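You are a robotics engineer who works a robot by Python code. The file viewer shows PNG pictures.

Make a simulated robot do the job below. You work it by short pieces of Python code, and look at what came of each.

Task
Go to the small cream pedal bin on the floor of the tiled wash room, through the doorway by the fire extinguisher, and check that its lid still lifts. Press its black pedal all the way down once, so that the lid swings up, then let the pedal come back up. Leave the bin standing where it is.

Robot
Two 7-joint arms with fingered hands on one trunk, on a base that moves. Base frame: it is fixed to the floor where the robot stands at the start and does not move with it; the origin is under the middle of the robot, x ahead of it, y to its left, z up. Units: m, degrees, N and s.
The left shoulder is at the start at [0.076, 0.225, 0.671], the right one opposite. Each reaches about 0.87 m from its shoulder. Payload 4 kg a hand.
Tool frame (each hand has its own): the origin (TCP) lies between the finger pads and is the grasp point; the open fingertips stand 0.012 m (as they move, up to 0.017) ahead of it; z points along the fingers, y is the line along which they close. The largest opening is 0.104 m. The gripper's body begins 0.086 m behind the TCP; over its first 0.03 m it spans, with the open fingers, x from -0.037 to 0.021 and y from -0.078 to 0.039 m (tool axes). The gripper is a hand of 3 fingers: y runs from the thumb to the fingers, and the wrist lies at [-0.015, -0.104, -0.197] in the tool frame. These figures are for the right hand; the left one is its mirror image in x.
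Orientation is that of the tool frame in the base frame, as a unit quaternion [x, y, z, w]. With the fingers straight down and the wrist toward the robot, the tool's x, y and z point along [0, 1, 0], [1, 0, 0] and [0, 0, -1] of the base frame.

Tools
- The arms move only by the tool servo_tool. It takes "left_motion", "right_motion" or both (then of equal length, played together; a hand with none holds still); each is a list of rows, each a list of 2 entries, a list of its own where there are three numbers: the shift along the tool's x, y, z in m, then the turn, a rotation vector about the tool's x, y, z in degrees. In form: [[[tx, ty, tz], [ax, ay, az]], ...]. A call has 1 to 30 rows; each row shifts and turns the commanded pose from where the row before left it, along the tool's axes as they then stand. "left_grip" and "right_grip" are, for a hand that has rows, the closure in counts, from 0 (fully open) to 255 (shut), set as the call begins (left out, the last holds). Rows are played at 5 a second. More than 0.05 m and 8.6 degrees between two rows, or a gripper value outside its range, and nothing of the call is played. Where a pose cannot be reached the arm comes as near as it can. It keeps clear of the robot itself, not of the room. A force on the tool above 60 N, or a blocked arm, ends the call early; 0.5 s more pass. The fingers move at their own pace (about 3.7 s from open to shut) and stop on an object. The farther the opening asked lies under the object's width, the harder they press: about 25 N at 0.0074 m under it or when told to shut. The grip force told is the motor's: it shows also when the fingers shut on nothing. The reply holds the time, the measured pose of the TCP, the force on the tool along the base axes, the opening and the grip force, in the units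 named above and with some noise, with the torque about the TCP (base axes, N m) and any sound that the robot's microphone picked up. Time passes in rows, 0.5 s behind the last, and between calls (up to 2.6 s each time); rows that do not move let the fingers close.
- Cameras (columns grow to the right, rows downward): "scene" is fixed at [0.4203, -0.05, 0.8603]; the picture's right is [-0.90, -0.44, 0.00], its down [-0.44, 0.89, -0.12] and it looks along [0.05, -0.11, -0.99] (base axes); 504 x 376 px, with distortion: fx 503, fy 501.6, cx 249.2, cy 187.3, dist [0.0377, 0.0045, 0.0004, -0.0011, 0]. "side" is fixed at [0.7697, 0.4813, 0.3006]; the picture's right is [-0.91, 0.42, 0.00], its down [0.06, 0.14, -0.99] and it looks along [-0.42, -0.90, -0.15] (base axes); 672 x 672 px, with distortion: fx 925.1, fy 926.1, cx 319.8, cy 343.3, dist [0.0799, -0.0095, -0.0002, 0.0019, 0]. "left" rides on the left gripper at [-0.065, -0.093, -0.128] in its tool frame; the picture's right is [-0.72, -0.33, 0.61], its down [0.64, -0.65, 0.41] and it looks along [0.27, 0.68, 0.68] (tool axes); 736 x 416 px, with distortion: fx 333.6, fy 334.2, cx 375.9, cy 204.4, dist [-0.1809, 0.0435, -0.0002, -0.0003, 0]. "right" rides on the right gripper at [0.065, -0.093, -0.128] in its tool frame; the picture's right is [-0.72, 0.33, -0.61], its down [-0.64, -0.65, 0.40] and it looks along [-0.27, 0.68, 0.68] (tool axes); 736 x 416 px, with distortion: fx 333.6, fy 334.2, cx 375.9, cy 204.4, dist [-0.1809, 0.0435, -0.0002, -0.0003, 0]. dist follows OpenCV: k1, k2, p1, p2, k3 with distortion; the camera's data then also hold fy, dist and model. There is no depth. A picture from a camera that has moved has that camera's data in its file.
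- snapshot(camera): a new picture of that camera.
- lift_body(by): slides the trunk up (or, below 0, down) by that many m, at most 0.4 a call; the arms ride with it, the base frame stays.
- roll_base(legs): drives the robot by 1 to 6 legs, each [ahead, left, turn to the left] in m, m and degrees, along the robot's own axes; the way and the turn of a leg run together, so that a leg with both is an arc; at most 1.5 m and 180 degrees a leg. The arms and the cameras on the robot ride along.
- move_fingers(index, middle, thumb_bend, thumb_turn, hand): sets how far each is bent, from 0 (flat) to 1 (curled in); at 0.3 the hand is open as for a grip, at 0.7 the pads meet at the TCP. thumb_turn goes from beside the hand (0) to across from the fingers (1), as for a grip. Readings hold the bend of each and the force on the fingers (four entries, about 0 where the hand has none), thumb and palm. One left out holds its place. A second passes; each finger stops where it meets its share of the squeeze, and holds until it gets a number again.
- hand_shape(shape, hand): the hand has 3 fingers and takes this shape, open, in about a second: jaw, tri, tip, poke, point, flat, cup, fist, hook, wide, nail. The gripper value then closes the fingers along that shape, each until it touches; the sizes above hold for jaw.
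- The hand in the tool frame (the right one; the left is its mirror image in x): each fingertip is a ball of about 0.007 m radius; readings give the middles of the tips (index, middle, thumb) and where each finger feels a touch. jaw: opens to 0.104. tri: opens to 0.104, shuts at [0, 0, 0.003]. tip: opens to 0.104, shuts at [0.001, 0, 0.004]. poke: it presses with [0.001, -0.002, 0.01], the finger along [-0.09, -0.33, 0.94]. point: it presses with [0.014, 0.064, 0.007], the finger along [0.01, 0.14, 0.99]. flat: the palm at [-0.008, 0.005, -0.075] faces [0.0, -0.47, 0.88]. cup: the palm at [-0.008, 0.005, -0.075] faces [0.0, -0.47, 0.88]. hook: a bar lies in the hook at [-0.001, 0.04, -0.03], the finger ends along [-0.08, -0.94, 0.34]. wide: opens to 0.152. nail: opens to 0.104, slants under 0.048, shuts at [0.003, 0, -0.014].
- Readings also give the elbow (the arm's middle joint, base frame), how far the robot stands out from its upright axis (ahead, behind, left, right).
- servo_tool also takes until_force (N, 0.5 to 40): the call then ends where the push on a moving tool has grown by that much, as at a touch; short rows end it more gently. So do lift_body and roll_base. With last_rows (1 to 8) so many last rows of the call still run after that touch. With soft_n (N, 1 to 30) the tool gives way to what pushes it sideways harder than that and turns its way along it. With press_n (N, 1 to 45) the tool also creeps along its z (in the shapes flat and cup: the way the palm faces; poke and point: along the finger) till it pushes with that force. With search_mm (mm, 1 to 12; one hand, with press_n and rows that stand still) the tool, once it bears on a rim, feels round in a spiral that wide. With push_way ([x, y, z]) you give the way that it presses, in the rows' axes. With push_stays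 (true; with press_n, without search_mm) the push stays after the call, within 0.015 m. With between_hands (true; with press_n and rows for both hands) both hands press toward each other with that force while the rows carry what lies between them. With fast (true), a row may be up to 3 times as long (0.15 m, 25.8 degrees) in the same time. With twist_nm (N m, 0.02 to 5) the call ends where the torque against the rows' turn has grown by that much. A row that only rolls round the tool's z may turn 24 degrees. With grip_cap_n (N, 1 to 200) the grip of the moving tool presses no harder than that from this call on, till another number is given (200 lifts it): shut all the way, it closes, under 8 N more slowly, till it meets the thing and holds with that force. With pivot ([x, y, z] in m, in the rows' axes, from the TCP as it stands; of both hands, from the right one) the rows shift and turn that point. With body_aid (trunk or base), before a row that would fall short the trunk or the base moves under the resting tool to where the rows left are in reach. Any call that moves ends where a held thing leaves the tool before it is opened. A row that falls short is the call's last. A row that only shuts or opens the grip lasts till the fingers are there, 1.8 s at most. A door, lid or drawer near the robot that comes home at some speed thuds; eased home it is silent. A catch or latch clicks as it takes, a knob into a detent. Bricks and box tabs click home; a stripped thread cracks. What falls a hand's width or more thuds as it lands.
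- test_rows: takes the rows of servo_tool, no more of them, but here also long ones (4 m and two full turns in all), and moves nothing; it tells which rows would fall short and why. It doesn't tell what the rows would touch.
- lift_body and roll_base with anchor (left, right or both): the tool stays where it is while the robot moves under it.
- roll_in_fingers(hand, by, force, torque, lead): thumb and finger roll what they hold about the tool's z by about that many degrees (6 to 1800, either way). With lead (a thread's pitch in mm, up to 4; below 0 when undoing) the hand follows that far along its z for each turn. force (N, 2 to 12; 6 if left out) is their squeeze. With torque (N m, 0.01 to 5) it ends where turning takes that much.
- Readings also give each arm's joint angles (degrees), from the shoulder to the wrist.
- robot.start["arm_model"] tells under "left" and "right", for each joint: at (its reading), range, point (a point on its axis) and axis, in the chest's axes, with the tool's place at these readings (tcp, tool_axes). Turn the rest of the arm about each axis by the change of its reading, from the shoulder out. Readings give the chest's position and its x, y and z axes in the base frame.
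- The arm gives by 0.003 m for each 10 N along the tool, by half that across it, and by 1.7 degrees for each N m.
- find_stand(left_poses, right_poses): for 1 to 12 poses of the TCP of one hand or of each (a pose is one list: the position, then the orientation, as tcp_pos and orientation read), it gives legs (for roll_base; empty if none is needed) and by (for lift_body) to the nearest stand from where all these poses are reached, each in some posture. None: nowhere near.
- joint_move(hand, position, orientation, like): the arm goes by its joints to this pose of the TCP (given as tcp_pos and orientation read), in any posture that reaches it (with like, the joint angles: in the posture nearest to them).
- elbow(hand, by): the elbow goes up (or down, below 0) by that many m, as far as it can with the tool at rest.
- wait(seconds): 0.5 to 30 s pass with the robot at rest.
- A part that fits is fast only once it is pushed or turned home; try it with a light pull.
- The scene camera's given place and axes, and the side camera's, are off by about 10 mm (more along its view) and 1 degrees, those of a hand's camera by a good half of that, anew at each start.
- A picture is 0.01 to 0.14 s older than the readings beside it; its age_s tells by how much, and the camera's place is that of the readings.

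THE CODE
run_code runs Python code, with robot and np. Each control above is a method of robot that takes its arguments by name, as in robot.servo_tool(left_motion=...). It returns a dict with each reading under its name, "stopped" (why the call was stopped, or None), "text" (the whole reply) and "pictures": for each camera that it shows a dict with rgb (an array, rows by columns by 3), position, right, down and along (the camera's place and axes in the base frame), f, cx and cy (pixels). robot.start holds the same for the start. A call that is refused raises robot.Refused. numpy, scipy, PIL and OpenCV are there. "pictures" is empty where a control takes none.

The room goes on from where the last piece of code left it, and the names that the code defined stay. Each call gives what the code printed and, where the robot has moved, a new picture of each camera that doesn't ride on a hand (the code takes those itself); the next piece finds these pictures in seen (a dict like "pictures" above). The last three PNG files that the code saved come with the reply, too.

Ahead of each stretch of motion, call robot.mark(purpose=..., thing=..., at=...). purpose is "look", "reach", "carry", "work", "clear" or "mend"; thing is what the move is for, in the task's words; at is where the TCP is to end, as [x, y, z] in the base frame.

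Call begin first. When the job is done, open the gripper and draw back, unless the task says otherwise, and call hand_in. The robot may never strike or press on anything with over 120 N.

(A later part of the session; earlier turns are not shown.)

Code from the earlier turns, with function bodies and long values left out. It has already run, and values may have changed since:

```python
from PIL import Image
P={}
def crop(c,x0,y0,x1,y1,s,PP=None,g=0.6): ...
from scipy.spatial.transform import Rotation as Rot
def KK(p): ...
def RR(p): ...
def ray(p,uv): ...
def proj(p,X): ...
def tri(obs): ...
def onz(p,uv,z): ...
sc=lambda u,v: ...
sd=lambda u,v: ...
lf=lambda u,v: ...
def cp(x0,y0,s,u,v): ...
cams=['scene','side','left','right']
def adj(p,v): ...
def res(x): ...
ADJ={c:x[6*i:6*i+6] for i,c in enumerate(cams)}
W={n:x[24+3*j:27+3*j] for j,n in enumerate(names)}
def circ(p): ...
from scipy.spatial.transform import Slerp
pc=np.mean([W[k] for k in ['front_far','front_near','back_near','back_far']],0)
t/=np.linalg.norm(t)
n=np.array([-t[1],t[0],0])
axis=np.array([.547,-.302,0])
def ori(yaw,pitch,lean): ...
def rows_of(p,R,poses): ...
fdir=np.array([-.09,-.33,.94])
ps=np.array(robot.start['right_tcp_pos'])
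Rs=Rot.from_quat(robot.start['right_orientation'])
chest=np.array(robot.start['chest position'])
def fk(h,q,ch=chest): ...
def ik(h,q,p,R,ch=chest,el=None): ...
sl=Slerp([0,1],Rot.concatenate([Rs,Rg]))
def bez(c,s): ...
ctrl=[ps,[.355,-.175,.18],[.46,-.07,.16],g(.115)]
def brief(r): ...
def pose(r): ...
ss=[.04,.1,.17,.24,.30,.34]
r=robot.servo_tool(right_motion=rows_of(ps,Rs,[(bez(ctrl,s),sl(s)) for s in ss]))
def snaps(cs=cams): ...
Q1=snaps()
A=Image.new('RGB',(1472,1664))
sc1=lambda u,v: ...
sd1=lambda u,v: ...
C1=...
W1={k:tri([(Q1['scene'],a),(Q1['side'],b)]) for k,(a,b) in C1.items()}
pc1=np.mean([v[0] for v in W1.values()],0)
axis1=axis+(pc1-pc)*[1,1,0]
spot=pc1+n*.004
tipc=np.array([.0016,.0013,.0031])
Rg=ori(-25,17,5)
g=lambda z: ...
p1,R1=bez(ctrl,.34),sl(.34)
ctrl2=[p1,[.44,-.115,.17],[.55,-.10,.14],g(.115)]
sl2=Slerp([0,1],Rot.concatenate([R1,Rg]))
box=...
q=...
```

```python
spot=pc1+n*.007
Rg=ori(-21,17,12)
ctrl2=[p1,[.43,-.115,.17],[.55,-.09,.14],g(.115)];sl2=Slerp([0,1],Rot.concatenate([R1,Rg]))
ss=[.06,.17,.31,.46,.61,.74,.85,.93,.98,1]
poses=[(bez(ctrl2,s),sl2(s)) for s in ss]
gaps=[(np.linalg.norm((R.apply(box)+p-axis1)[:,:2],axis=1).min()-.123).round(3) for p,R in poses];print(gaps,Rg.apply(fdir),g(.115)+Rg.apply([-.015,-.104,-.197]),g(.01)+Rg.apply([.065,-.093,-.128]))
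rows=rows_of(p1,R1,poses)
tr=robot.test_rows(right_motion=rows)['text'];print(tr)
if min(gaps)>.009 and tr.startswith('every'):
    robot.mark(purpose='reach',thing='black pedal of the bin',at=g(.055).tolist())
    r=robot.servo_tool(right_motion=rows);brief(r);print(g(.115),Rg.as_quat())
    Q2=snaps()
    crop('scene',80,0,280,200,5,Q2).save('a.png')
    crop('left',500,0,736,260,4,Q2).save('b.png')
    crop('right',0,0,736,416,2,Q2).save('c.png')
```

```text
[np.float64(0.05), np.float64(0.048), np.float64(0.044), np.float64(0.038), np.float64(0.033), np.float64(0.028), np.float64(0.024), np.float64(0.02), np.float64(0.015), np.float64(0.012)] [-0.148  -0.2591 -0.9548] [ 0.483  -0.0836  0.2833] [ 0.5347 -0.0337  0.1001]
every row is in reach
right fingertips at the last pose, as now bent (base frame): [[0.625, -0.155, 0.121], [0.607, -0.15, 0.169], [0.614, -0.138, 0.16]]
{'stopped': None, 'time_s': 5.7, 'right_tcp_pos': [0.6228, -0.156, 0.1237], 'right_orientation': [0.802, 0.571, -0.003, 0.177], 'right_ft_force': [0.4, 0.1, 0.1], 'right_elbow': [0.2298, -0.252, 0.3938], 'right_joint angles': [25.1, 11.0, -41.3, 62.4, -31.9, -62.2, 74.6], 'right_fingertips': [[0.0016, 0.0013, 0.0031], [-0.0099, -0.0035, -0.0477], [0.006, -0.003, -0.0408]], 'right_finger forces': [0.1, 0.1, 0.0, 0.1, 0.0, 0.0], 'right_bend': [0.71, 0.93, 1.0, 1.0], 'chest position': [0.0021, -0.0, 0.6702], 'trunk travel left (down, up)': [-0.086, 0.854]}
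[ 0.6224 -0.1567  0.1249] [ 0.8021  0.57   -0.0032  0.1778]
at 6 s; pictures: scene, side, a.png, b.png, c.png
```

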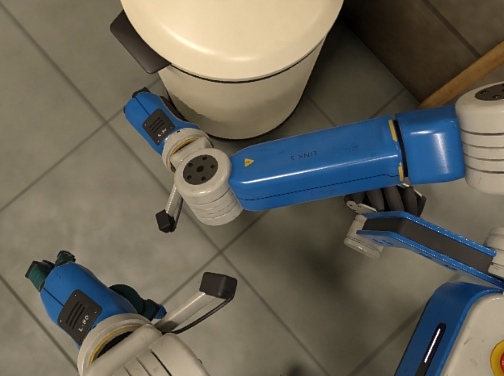

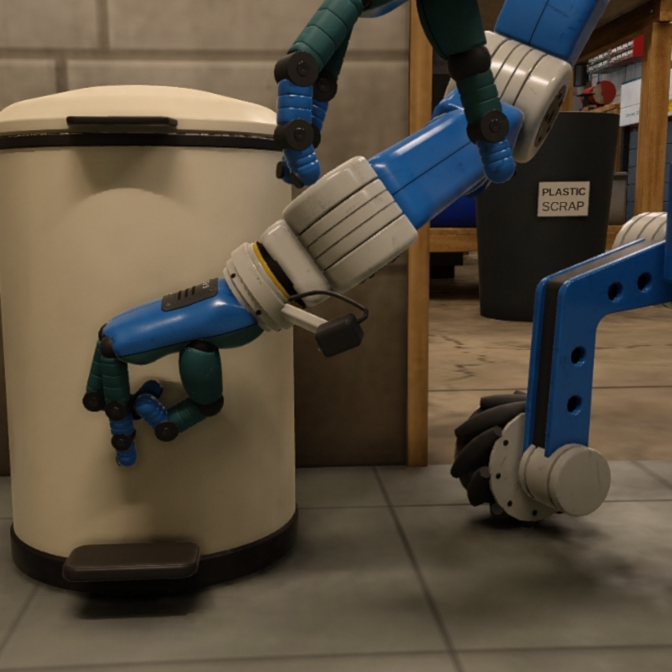

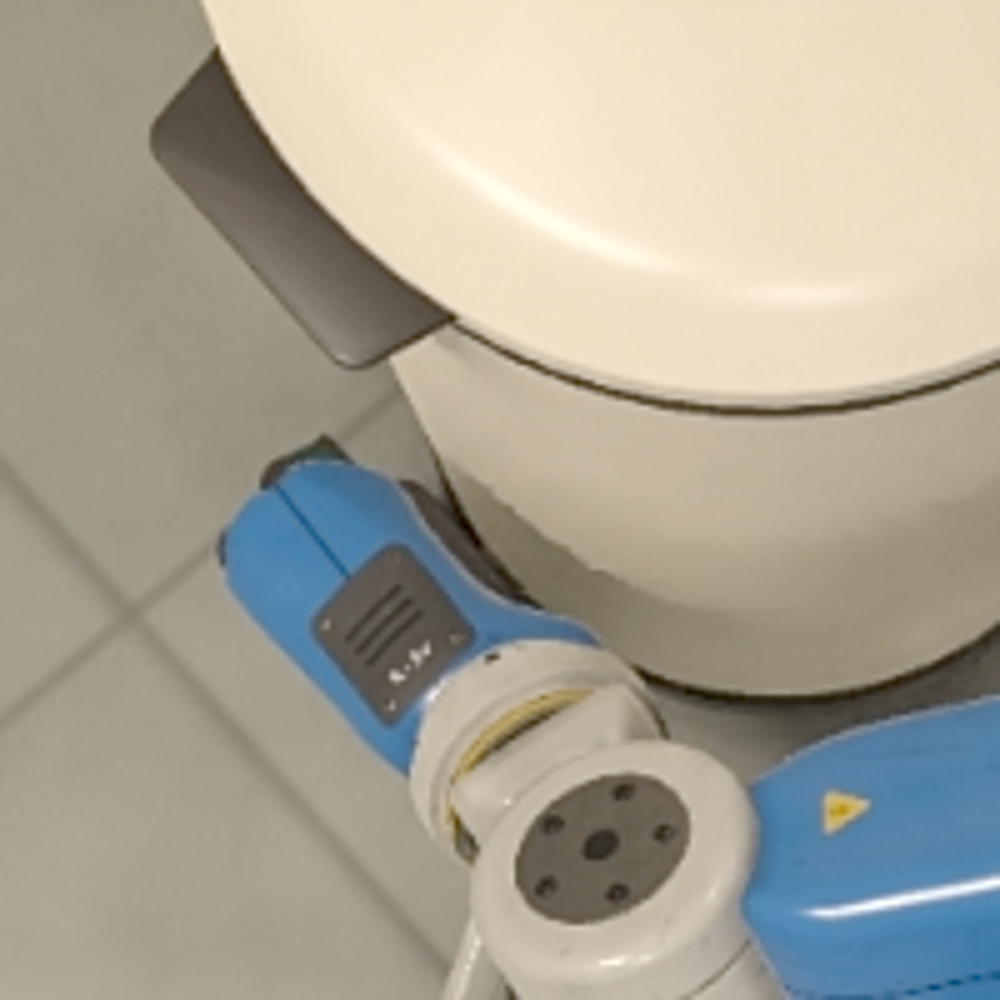

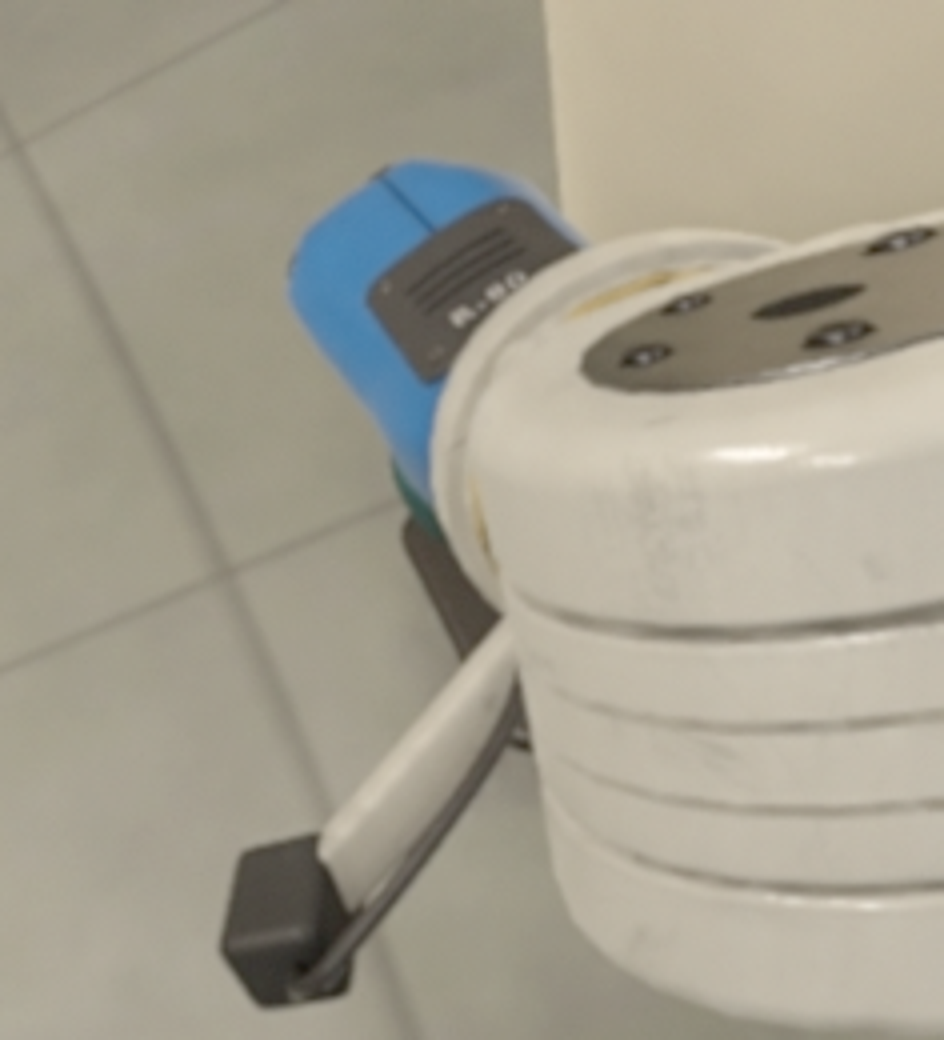

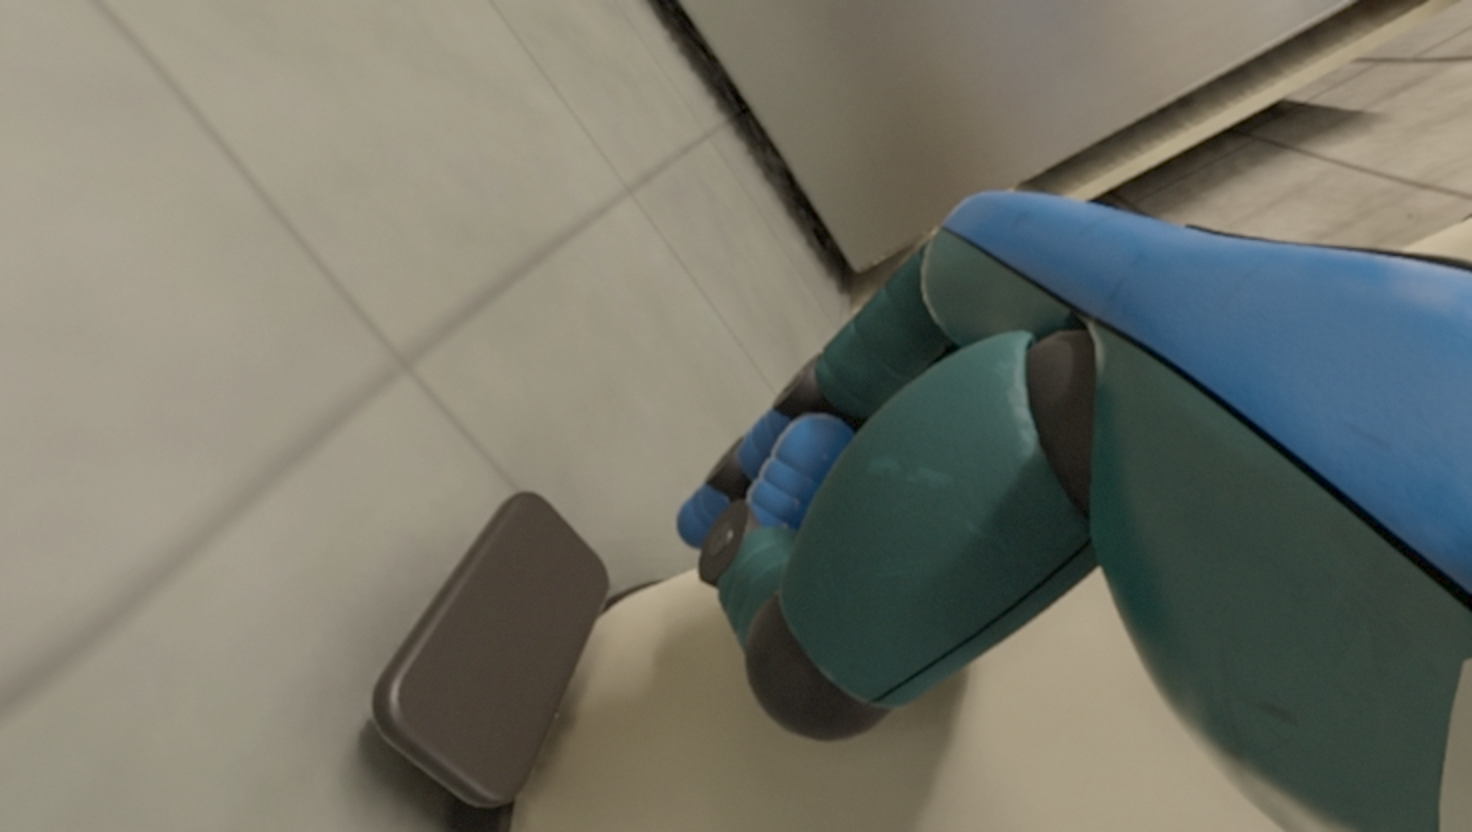

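```python
print(proj(Q2['right'],[spot,pc1])*2)
robot.mark(purpose='reach',thing='black pedal of the bin',at=g(.057).tolist())
r=robot.lift_body(by=-.058);brief(r)
Q3=snaps(['side','right'])
p,R=pose(r);tp=p+R.apply(r['right_fingertips'][0]);print(tp,proj(Q3['right'],[tp,[tp[0],tp[1],.044]])*2,proj(Q3['side'],[tp,[tp[0],tp[1],.044]]))
crop('side',0,380,336,640,4,Q3).save('b.png')
crop('right',0,0,736,416,2,Q3).save('c.png')
```

```text
[[496.0691 619.1088]
 [512.0962 634.3465]]
{'stopped': None, 'time_s': 7.0, 'right_tcp_pos': [0.6236, -0.1552, 0.0659], 'right_orientation': [0.802, 0.571, -0.003, 0.177], 'right_ft_force': [0.0, -0.2, -0.8], 'right_elbow': [0.2341, -0.2548, 0.334], 'right_joint angles': [25.2, 11.1, -41.5, 62.4, -31.7, -62.3, 74.7], 'right_fingertips': [[0.0016, 0.0013, 0.0031], [-0.0099, -0.0035, -0.0477], [0.006, -0.003, -0.0408]], 'right_finger forces': [0.0, 0.0, 0.0, 0.1, 0.0, 0.0], 'right_bend': [0.71, 0.93, 1.0, 1.0], 'chest position': [0.001, -0.0007, 0.6142], 'trunk travel left (down, up)': [-0.028, 0.912]}
[ 0.626 -0.155  0.063] [[696.4749 522.6303]
 [637.0816 548.9231]] [[129.6172 533.5183]
 [130.5147 558.9051]]
at 7 s; pictures: scene, side, b.png, c.png
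```

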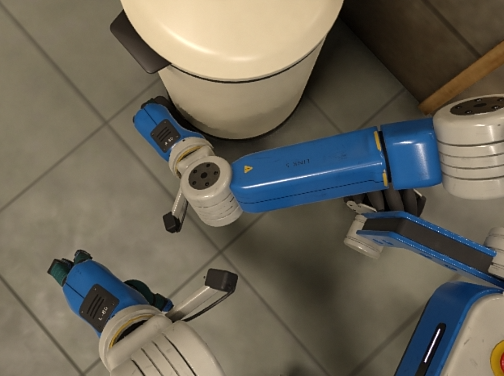

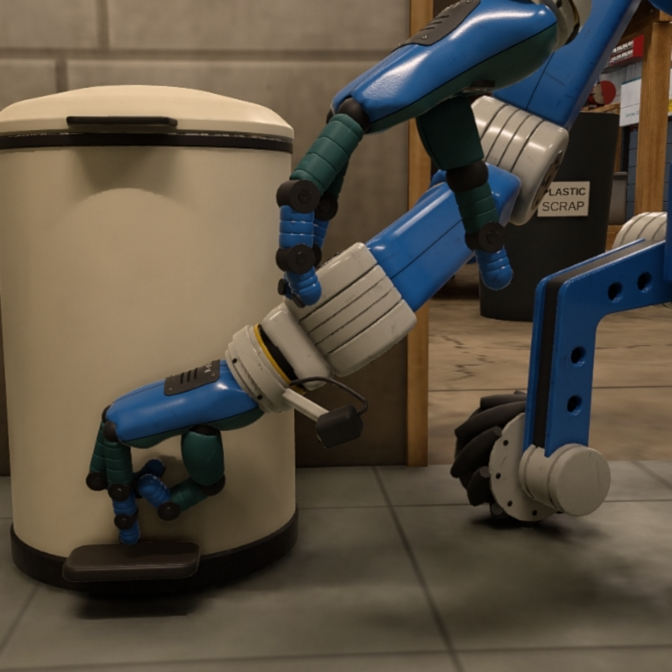

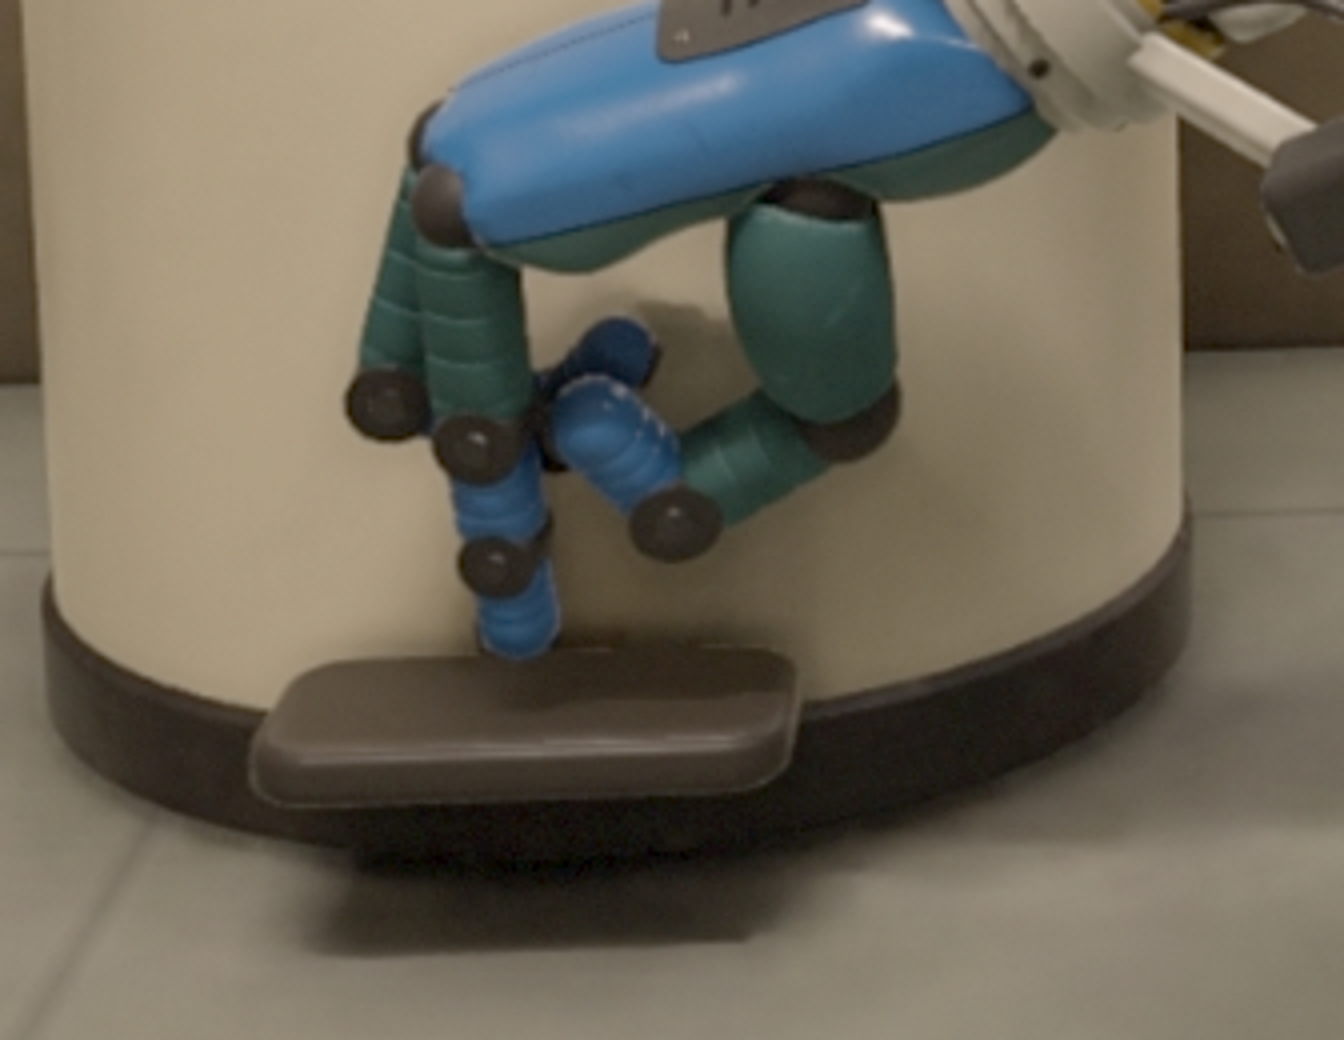

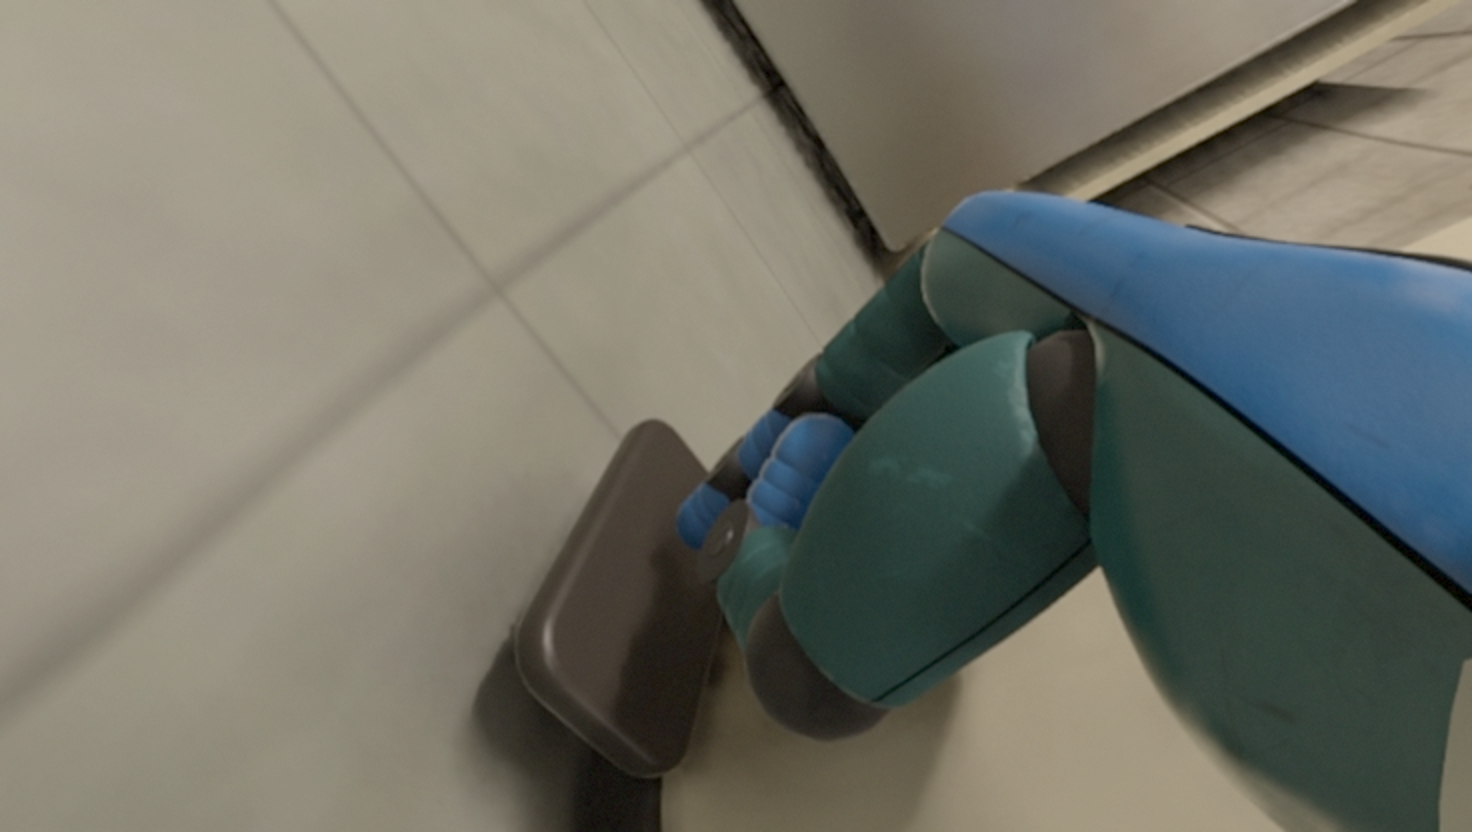

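```python
robot.mark(purpose='work',thing='black pedal of the bin',at=(g(.014)-n*.003).tolist())
def vrows(R,steps): return [[R.inv().apply(np.array(d,float)).tolist(),[0,0,0]] for d in steps]
r=robot.servo_tool(right_motion=vrows(Rg,[np.array([0,0,-.004])-n*.0004]*7),until_force=25);brief(r)
print(r['text'][-400:])
Q3=snaps(['side','right'])
crop('side',0,380,336,640,4,Q3).save('b.png')
crop('right',0,0,736,416,2,Q3).save('c.png')
```

```text
{'stopped': None, 'time_s': 8.9, 'right_tcp_pos': [0.6234, -0.1571, 0.0455], 'right_orientation': [0.801, 0.571, 0.0, 0.18], 'right_ft_force': [-0.7, -0.3, 12.5], 'right_elbow': [0.2381, -0.2461, 0.3343], 'right_joint angles': [26.0, 9.5, -42.0, 56.2, -34.4, -58.7, 78.8], 'right_fingertips': [[0.0021, -0.0004, 0.0033], [-0.0099, -0.0035, -0.0477], [0.006, -0.003, -0.0408]], 'right_finger forces': [12.9, 0.1, 0.0, 0.0, 0.0, 0.1], 'right_bend': [0.71, 0.93, 1.0, 1.0], 'chest position': [0.0009, 0.0006, 0.6142], 'trunk travel left (down, up)': [-0.028, 0.912]}
les: [26.0, 9.5, -42.0, 56.2, -34.4, -58.7, 78.8]
right_elbow: [0.2381, -0.2461, 0.3343]
right joints allow a turn about the tool's z of: [30.0, -70.0]
trunk travel left (down, up): [-0.028, 0.912]
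robot x, y, heading: [0.0014, 0.0001, 0.2]
stands out: [0.656, 0.345, 0.323, 0.326]
chest position: [0.0009, 0.0006, 0.6142]
chest axes: [[1.0, 0.0001, 0.0], [-0.0001, 1.0, -0.0006], [0.0, 0.0006, 1.0]]
at 9 s; pictures: scene, side, b.png, c.png
```

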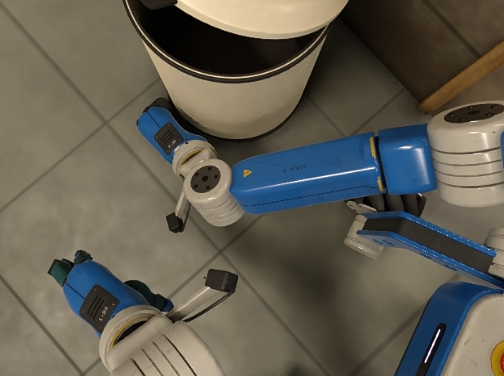

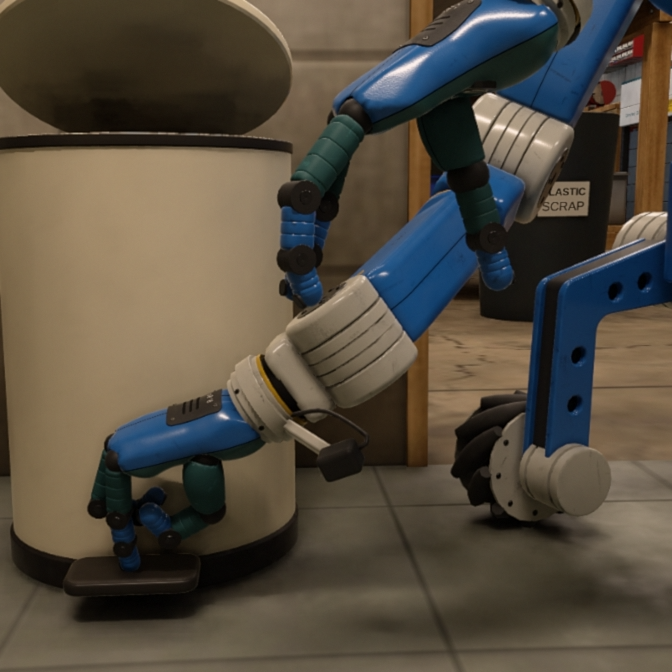

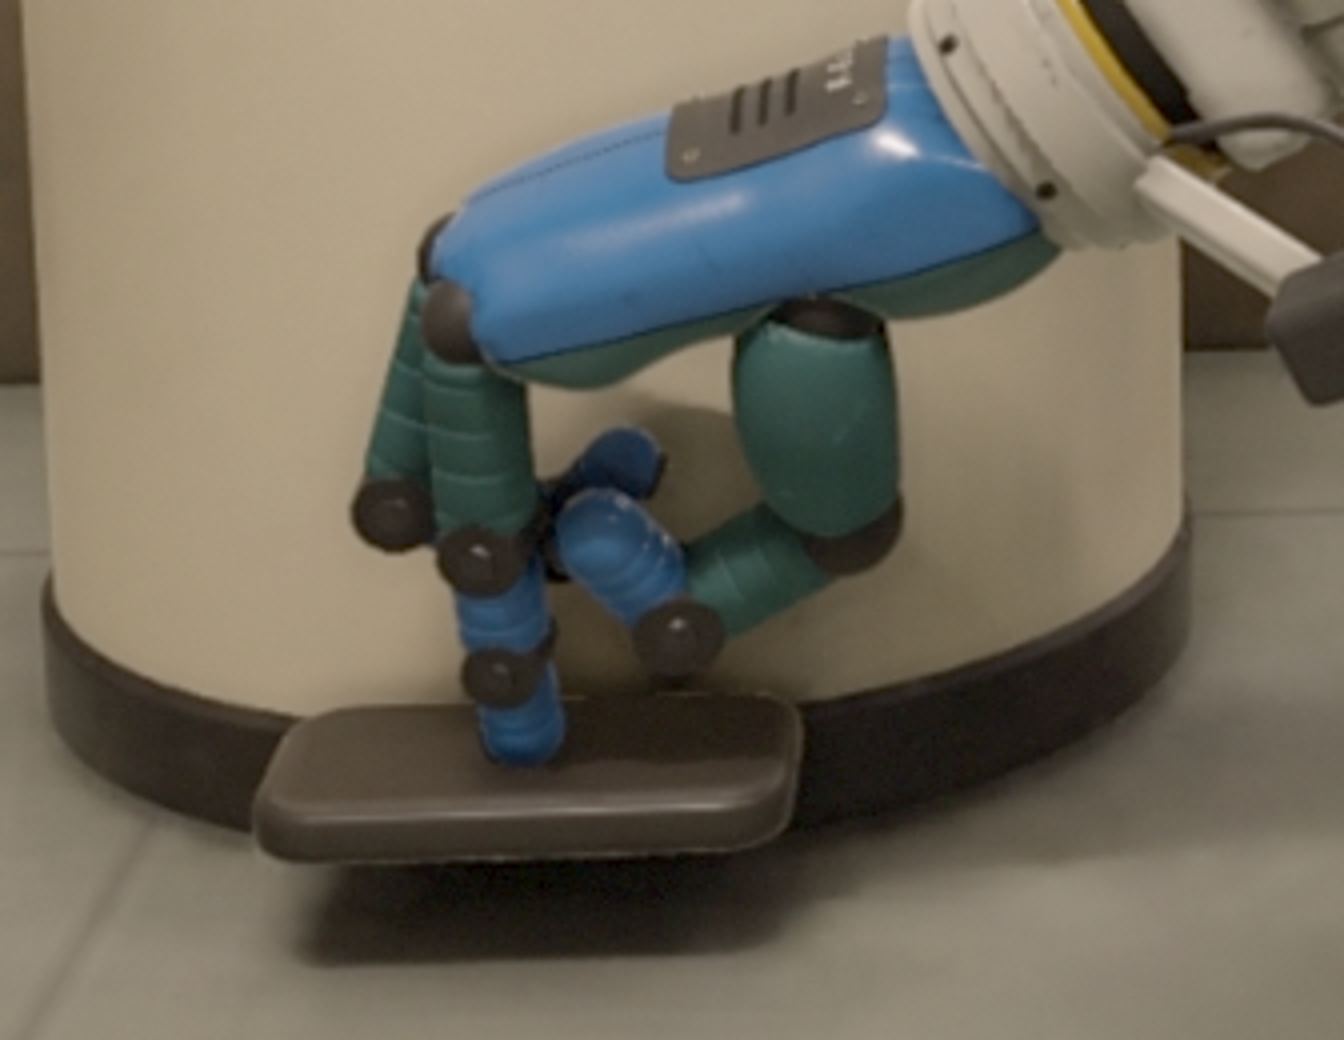

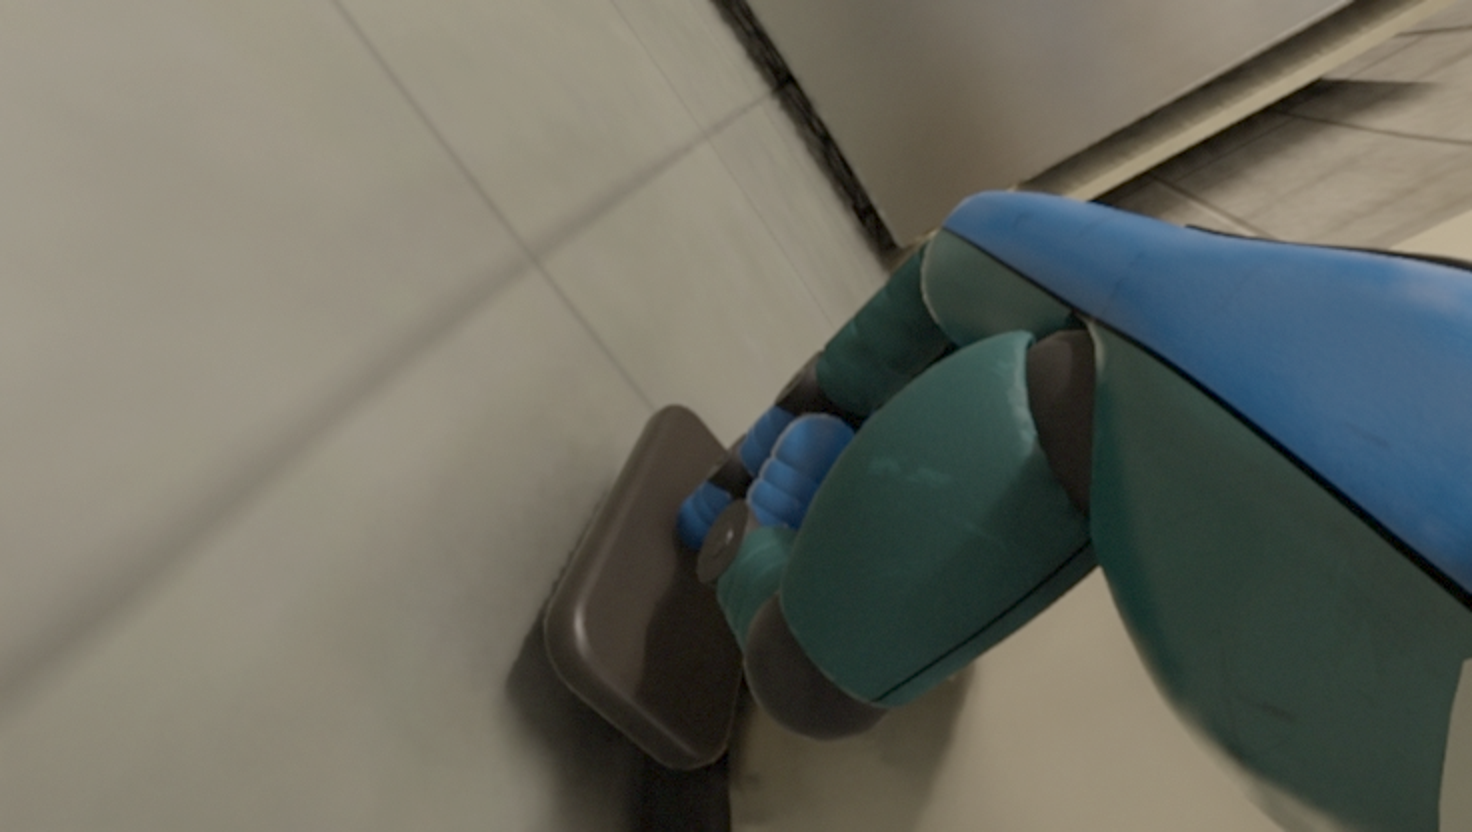

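```python
r=robot.servo_tool(right_motion=vrows(Rg,[np.array([0,0,-.0022])-n*.0002]*14),until_force=11);brief(r)
print(r['text'][:200],r['text'][-200:])
Q3=snaps(['side','right'])
crop('side',0,380,336,640,4,Q3).save('b.png')
crop('right',0,0,736,416,2,Q3).save('c.png')
```

```text
{'stopped': "stopped in row 11 (right hand): the force on the tool changed by as much as was asked; the commanded pose now lies on the row's line, as far along as the tool got", 'time_s': 11.9, 'right_tcp_pos': [0.6268, -0.1574, 0.027], 'right_orientation': [0.801, 0.571, 0.004, 0.182], 'right_ft_force': [1.3, 0.2, 3.7], 'right_elbow': [0.2443, -0.2317, 0.3362], 'right_joint angles': [27.5, 7.6, -42.6, 49.2, -37.0, -55.4, 83.2], 'right_fingertips': [[0.0039, -0.0104, -0.0023], [-0.0099, -0.0035, -0.0477], [0.006, -0.003, -0.0408]], 'right_finger forces': [3.2, 0.1, 0.0, 0.0, 0.0, 0.1], 'right_bend': [0.75, 0.93, 1.0, 1.0], 'chest position': [0.0012, 0.0003, 0.6143], 'trunk travel left (down, up)': [-0.028, 0.912]}
time_s: 11.9
left_tcp_pos: [0.5276, 0.0657, 0.2586]
left_orientation: [0.706, 0.708, 0.0, -0.001]
left_ft_force: [0.9, -0.1, 0.2]
left_wrist_torque: [0.0, -0.02, 0.01]
left_gripper_width: 0.1038
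left_ , [0.0016, 0.0001, 1.0]]
heard: click
stopped in row 11 (right hand): the force on the tool changed by as much as was asked; the commanded pose now lies on the row's line, as far along as the tool got
at 12 s; pictures: scene, side, b.png, c.png
```

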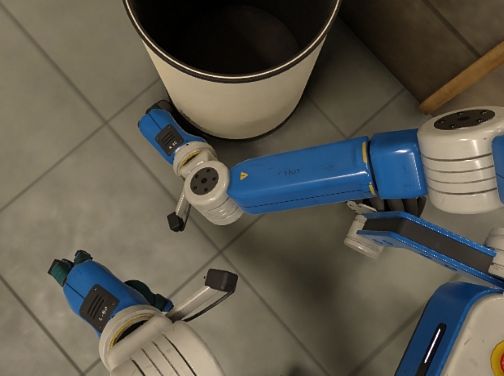

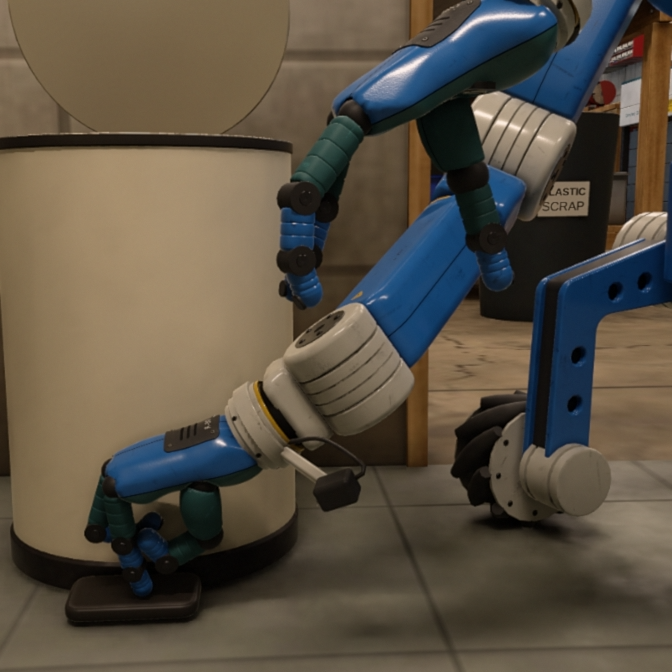

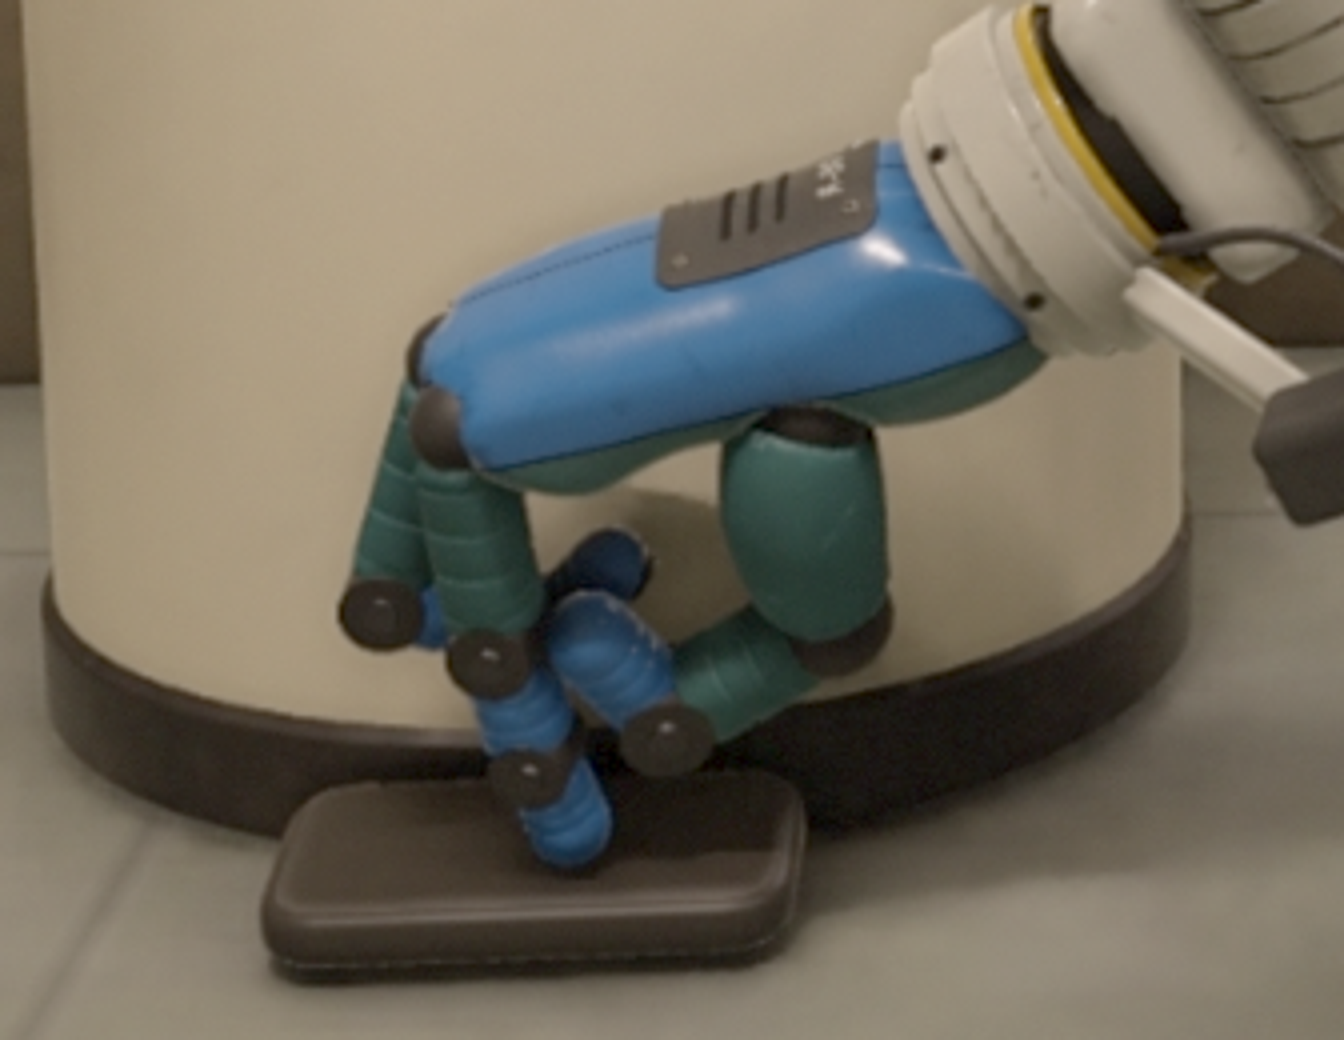

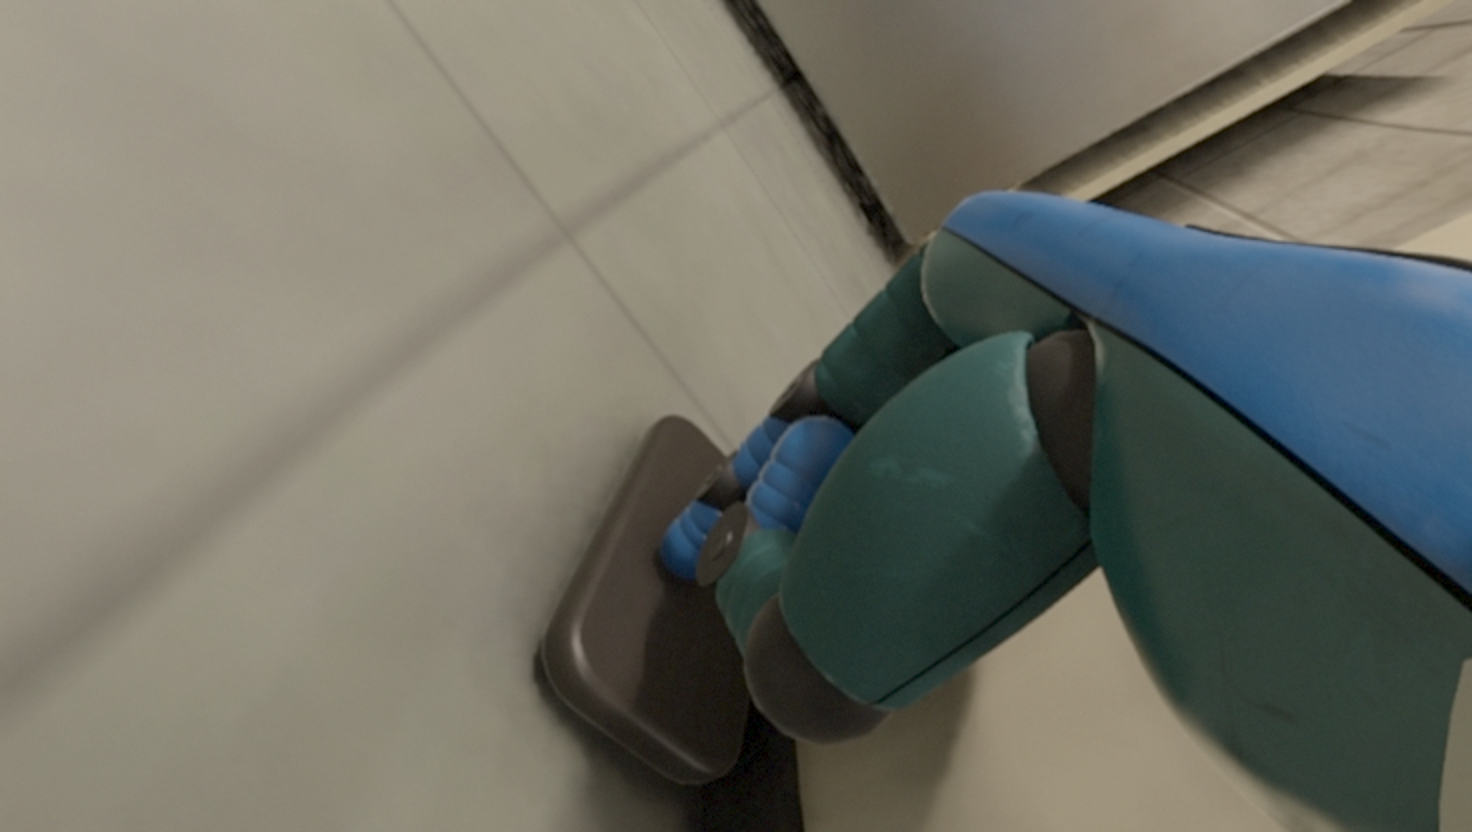

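```python
p,R=pose(r)
steps=[np.array([0,0,.003])-t*.0033]*3+[np.array([0,0,.003])+n*.0002]*7+[np.array([0,0,.005]),np.array([0,0,.008])]
robot.mark(purpose='clear',thing='black pedal of the bin',at=(p+np.sum(steps,0)).tolist())
r=robot.servo_tool(right_motion=vrows(Rg,steps));brief(r)
print(r['text'][-200:])
Q4=snaps(['side','scene'])
crop('side',0,490,310,630,4,Q4).save('b.png')
```

```text
{'stopped': None, 'time_s': 14.7, 'right_tcp_pos': [0.6167, -0.1549, 0.0683], 'right_orientation': [0.801, 0.571, 0.003, 0.182], 'right_ft_force': [1.1, -0.8, 0.1], 'right_elbow': [0.2232, -0.2558, 0.3274], 'right_joint angles': [23.5, 11.0, -40.9, 64.7, -33.8, -62.9, 74.6], 'right_fingertips': [[0.0018, -0.0007, 0.0032], [-0.0099, -0.0035, -0.0477], [0.006, -0.003, -0.0408]], 'right_finger forces': [0.1, 0.1, 0.1, 0.0, 0.0, 0.0], 'right_bend': [0.71, 0.93, 1.0, 1.0], 'chest position': [0.0016, 0.0002, 0.6144], 'trunk travel left (down, up)': [-0.028, 0.912]}
ading: [0.0015, 0.0001, 0.2]
stands out: [0.649, 0.345, 0.323, 0.336]
chest position: [0.0016, 0.0002, 0.6144]
chest axes: [[1.0, 0.0, -0.0021], [0.0, 1.0, 0.0001], [0.0021, -0.0001, 1.0]]
heard: thud
at 15 s; pictures: scene, side, b.png
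```

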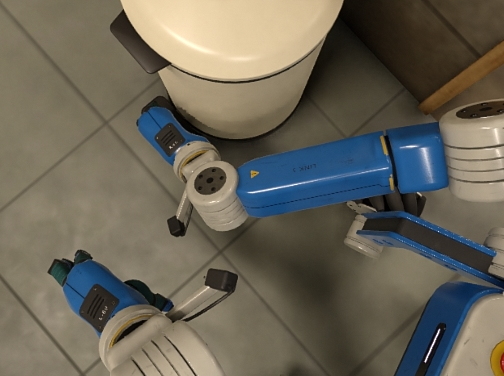

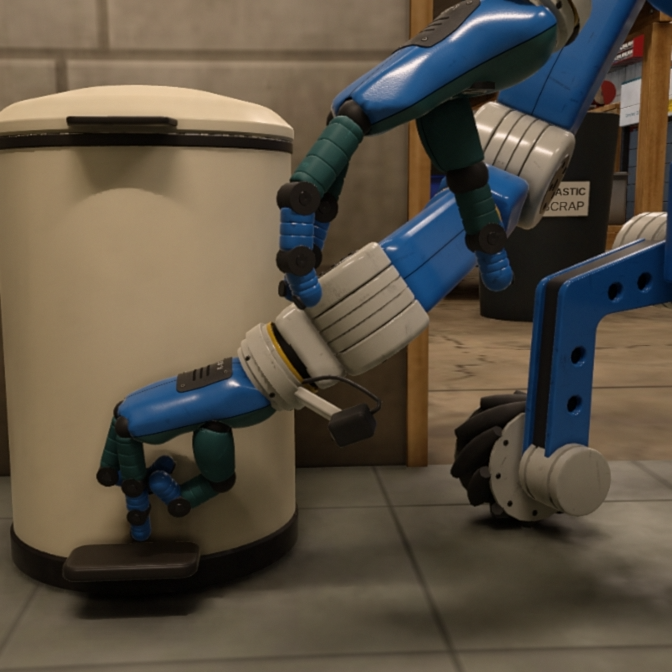

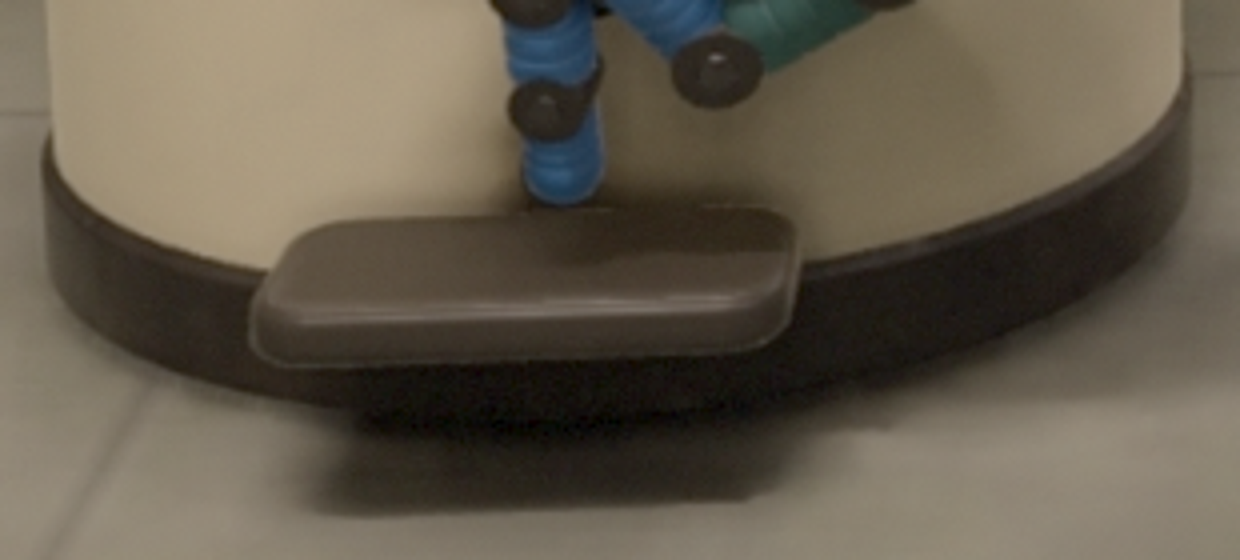

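```python
p,R=pose(r)
pe=np.array([.57,-.08,.11]);Re=ori(-3,15,0);s3=Slerp([0,1],Rot.concatenate([R,Re]))
c3=[p,p+n*.05+[0,0,.025],pe]
poses=[(bez(c3,s),s3(s*s)) for s in [.12,.3,.52,.73,.9,1]]
gaps=[(np.linalg.norm((R_.apply(box)+p_-axis1)[:,:2],axis=1).min()-.123).round(3) for p_,R_ in poses]
dcam=[np.linalg.norm(p_+R_.apply([-.015,-.104,-.197])-[.435,0,.388]).round(3) for p_,R_ in poses];print(gaps,dcam)
rows=rows_of(p,R,poses);tr=robot.test_rows(right_motion=rows)['text'];print(tr)
if tr.startswith('every') and min(gaps)>.015 and min(dcam)>.125:
    robot.mark(purpose='clear',thing='pedal bin',at=pe.tolist())
    r=robot.servo_tool(right_motion=rows);brief(r)
    if r['stopped'] is None:
        r=robot.hand_shape(shape='jaw',hand='right');brief(r);print(r['right_gripper_width'])
Q5=snaps(['side','scene'])
crop('side',0,490,310,630,4,Q5).save('b.png')
```

```text
[np.float64(0.023), np.float64(0.037), np.float64(0.051), np.float64(0.061), np.float64(0.063), np.float64(0.065)] [np.float64(0.178), np.float64(0.166), np.float64(0.152), np.float64(0.143), np.float64(0.141), np.float64(0.145)]
every row is in reach
right fingertips at the last pose, as now bent (base frame): [[0.57, -0.077, 0.107], [0.554, -0.087, 0.155], [0.557, -0.073, 0.149]]
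{'stopped': None, 'time_s': 16.4, 'right_tcp_pos': [0.5697, -0.0793, 0.1098], 'right_orientation': [0.718, 0.683, 0.089, 0.094], 'right_ft_force': [0.8, -0.6, 0.1], 'right_elbow': [0.1826, -0.2987, 0.3208], 'right_joint angles': [15.6, 18.3, -43.5, 88.2, -20.9, -55.4, 63.4], 'right_fingertips': [[0.002, 0.0006, 0.0035], [-0.0099, -0.0035, -0.0477], [0.006, -0.003, -0.0408]], 'right_finger forces': [0.0, 0.1, 0.0, 0.1, 0.0, 0.0], 'right_bend': [0.71, 0.93, 1.0, 1.0], 'chest position': [0.0016, 0.0001, 0.6144], 'trunk travel left (down, up)': [-0.028, 0.912]}
{'stopped': None, 'time_s': 17.3, 'right_tcp_pos': [0.5701, -0.0798, 0.1101], 'right_orientation': [0.72, 0.682, 0.089, 0.093], 'right_ft_force': [-0.2, 1.0, 0.0], 'right_elbow': [0.1826, -0.2987, 0.3208], 'right_joint angles': [15.7, 18.3, -43.5, 88.2, -20.9, -55.5, 63.4], 'right_fingertips': [[0.005, 0.0562, 0.003], [-0.0121, 0.0508, 0.0053], [0.0011, -0.0564, 0.0033]], 'right_finger forces': [0.0, 0.1, 0.1, 0.0, 0.0, 0.1], 'right_bend': [0.32, 0.36, 0.33, 0.97], 'chest position': [0.0015, 0.0001, 0.6144], 'trunk travel left (down, up)': [-0.028, 0.912]}
0.0949
at 17 s; pictures: scene, side, b.png
```

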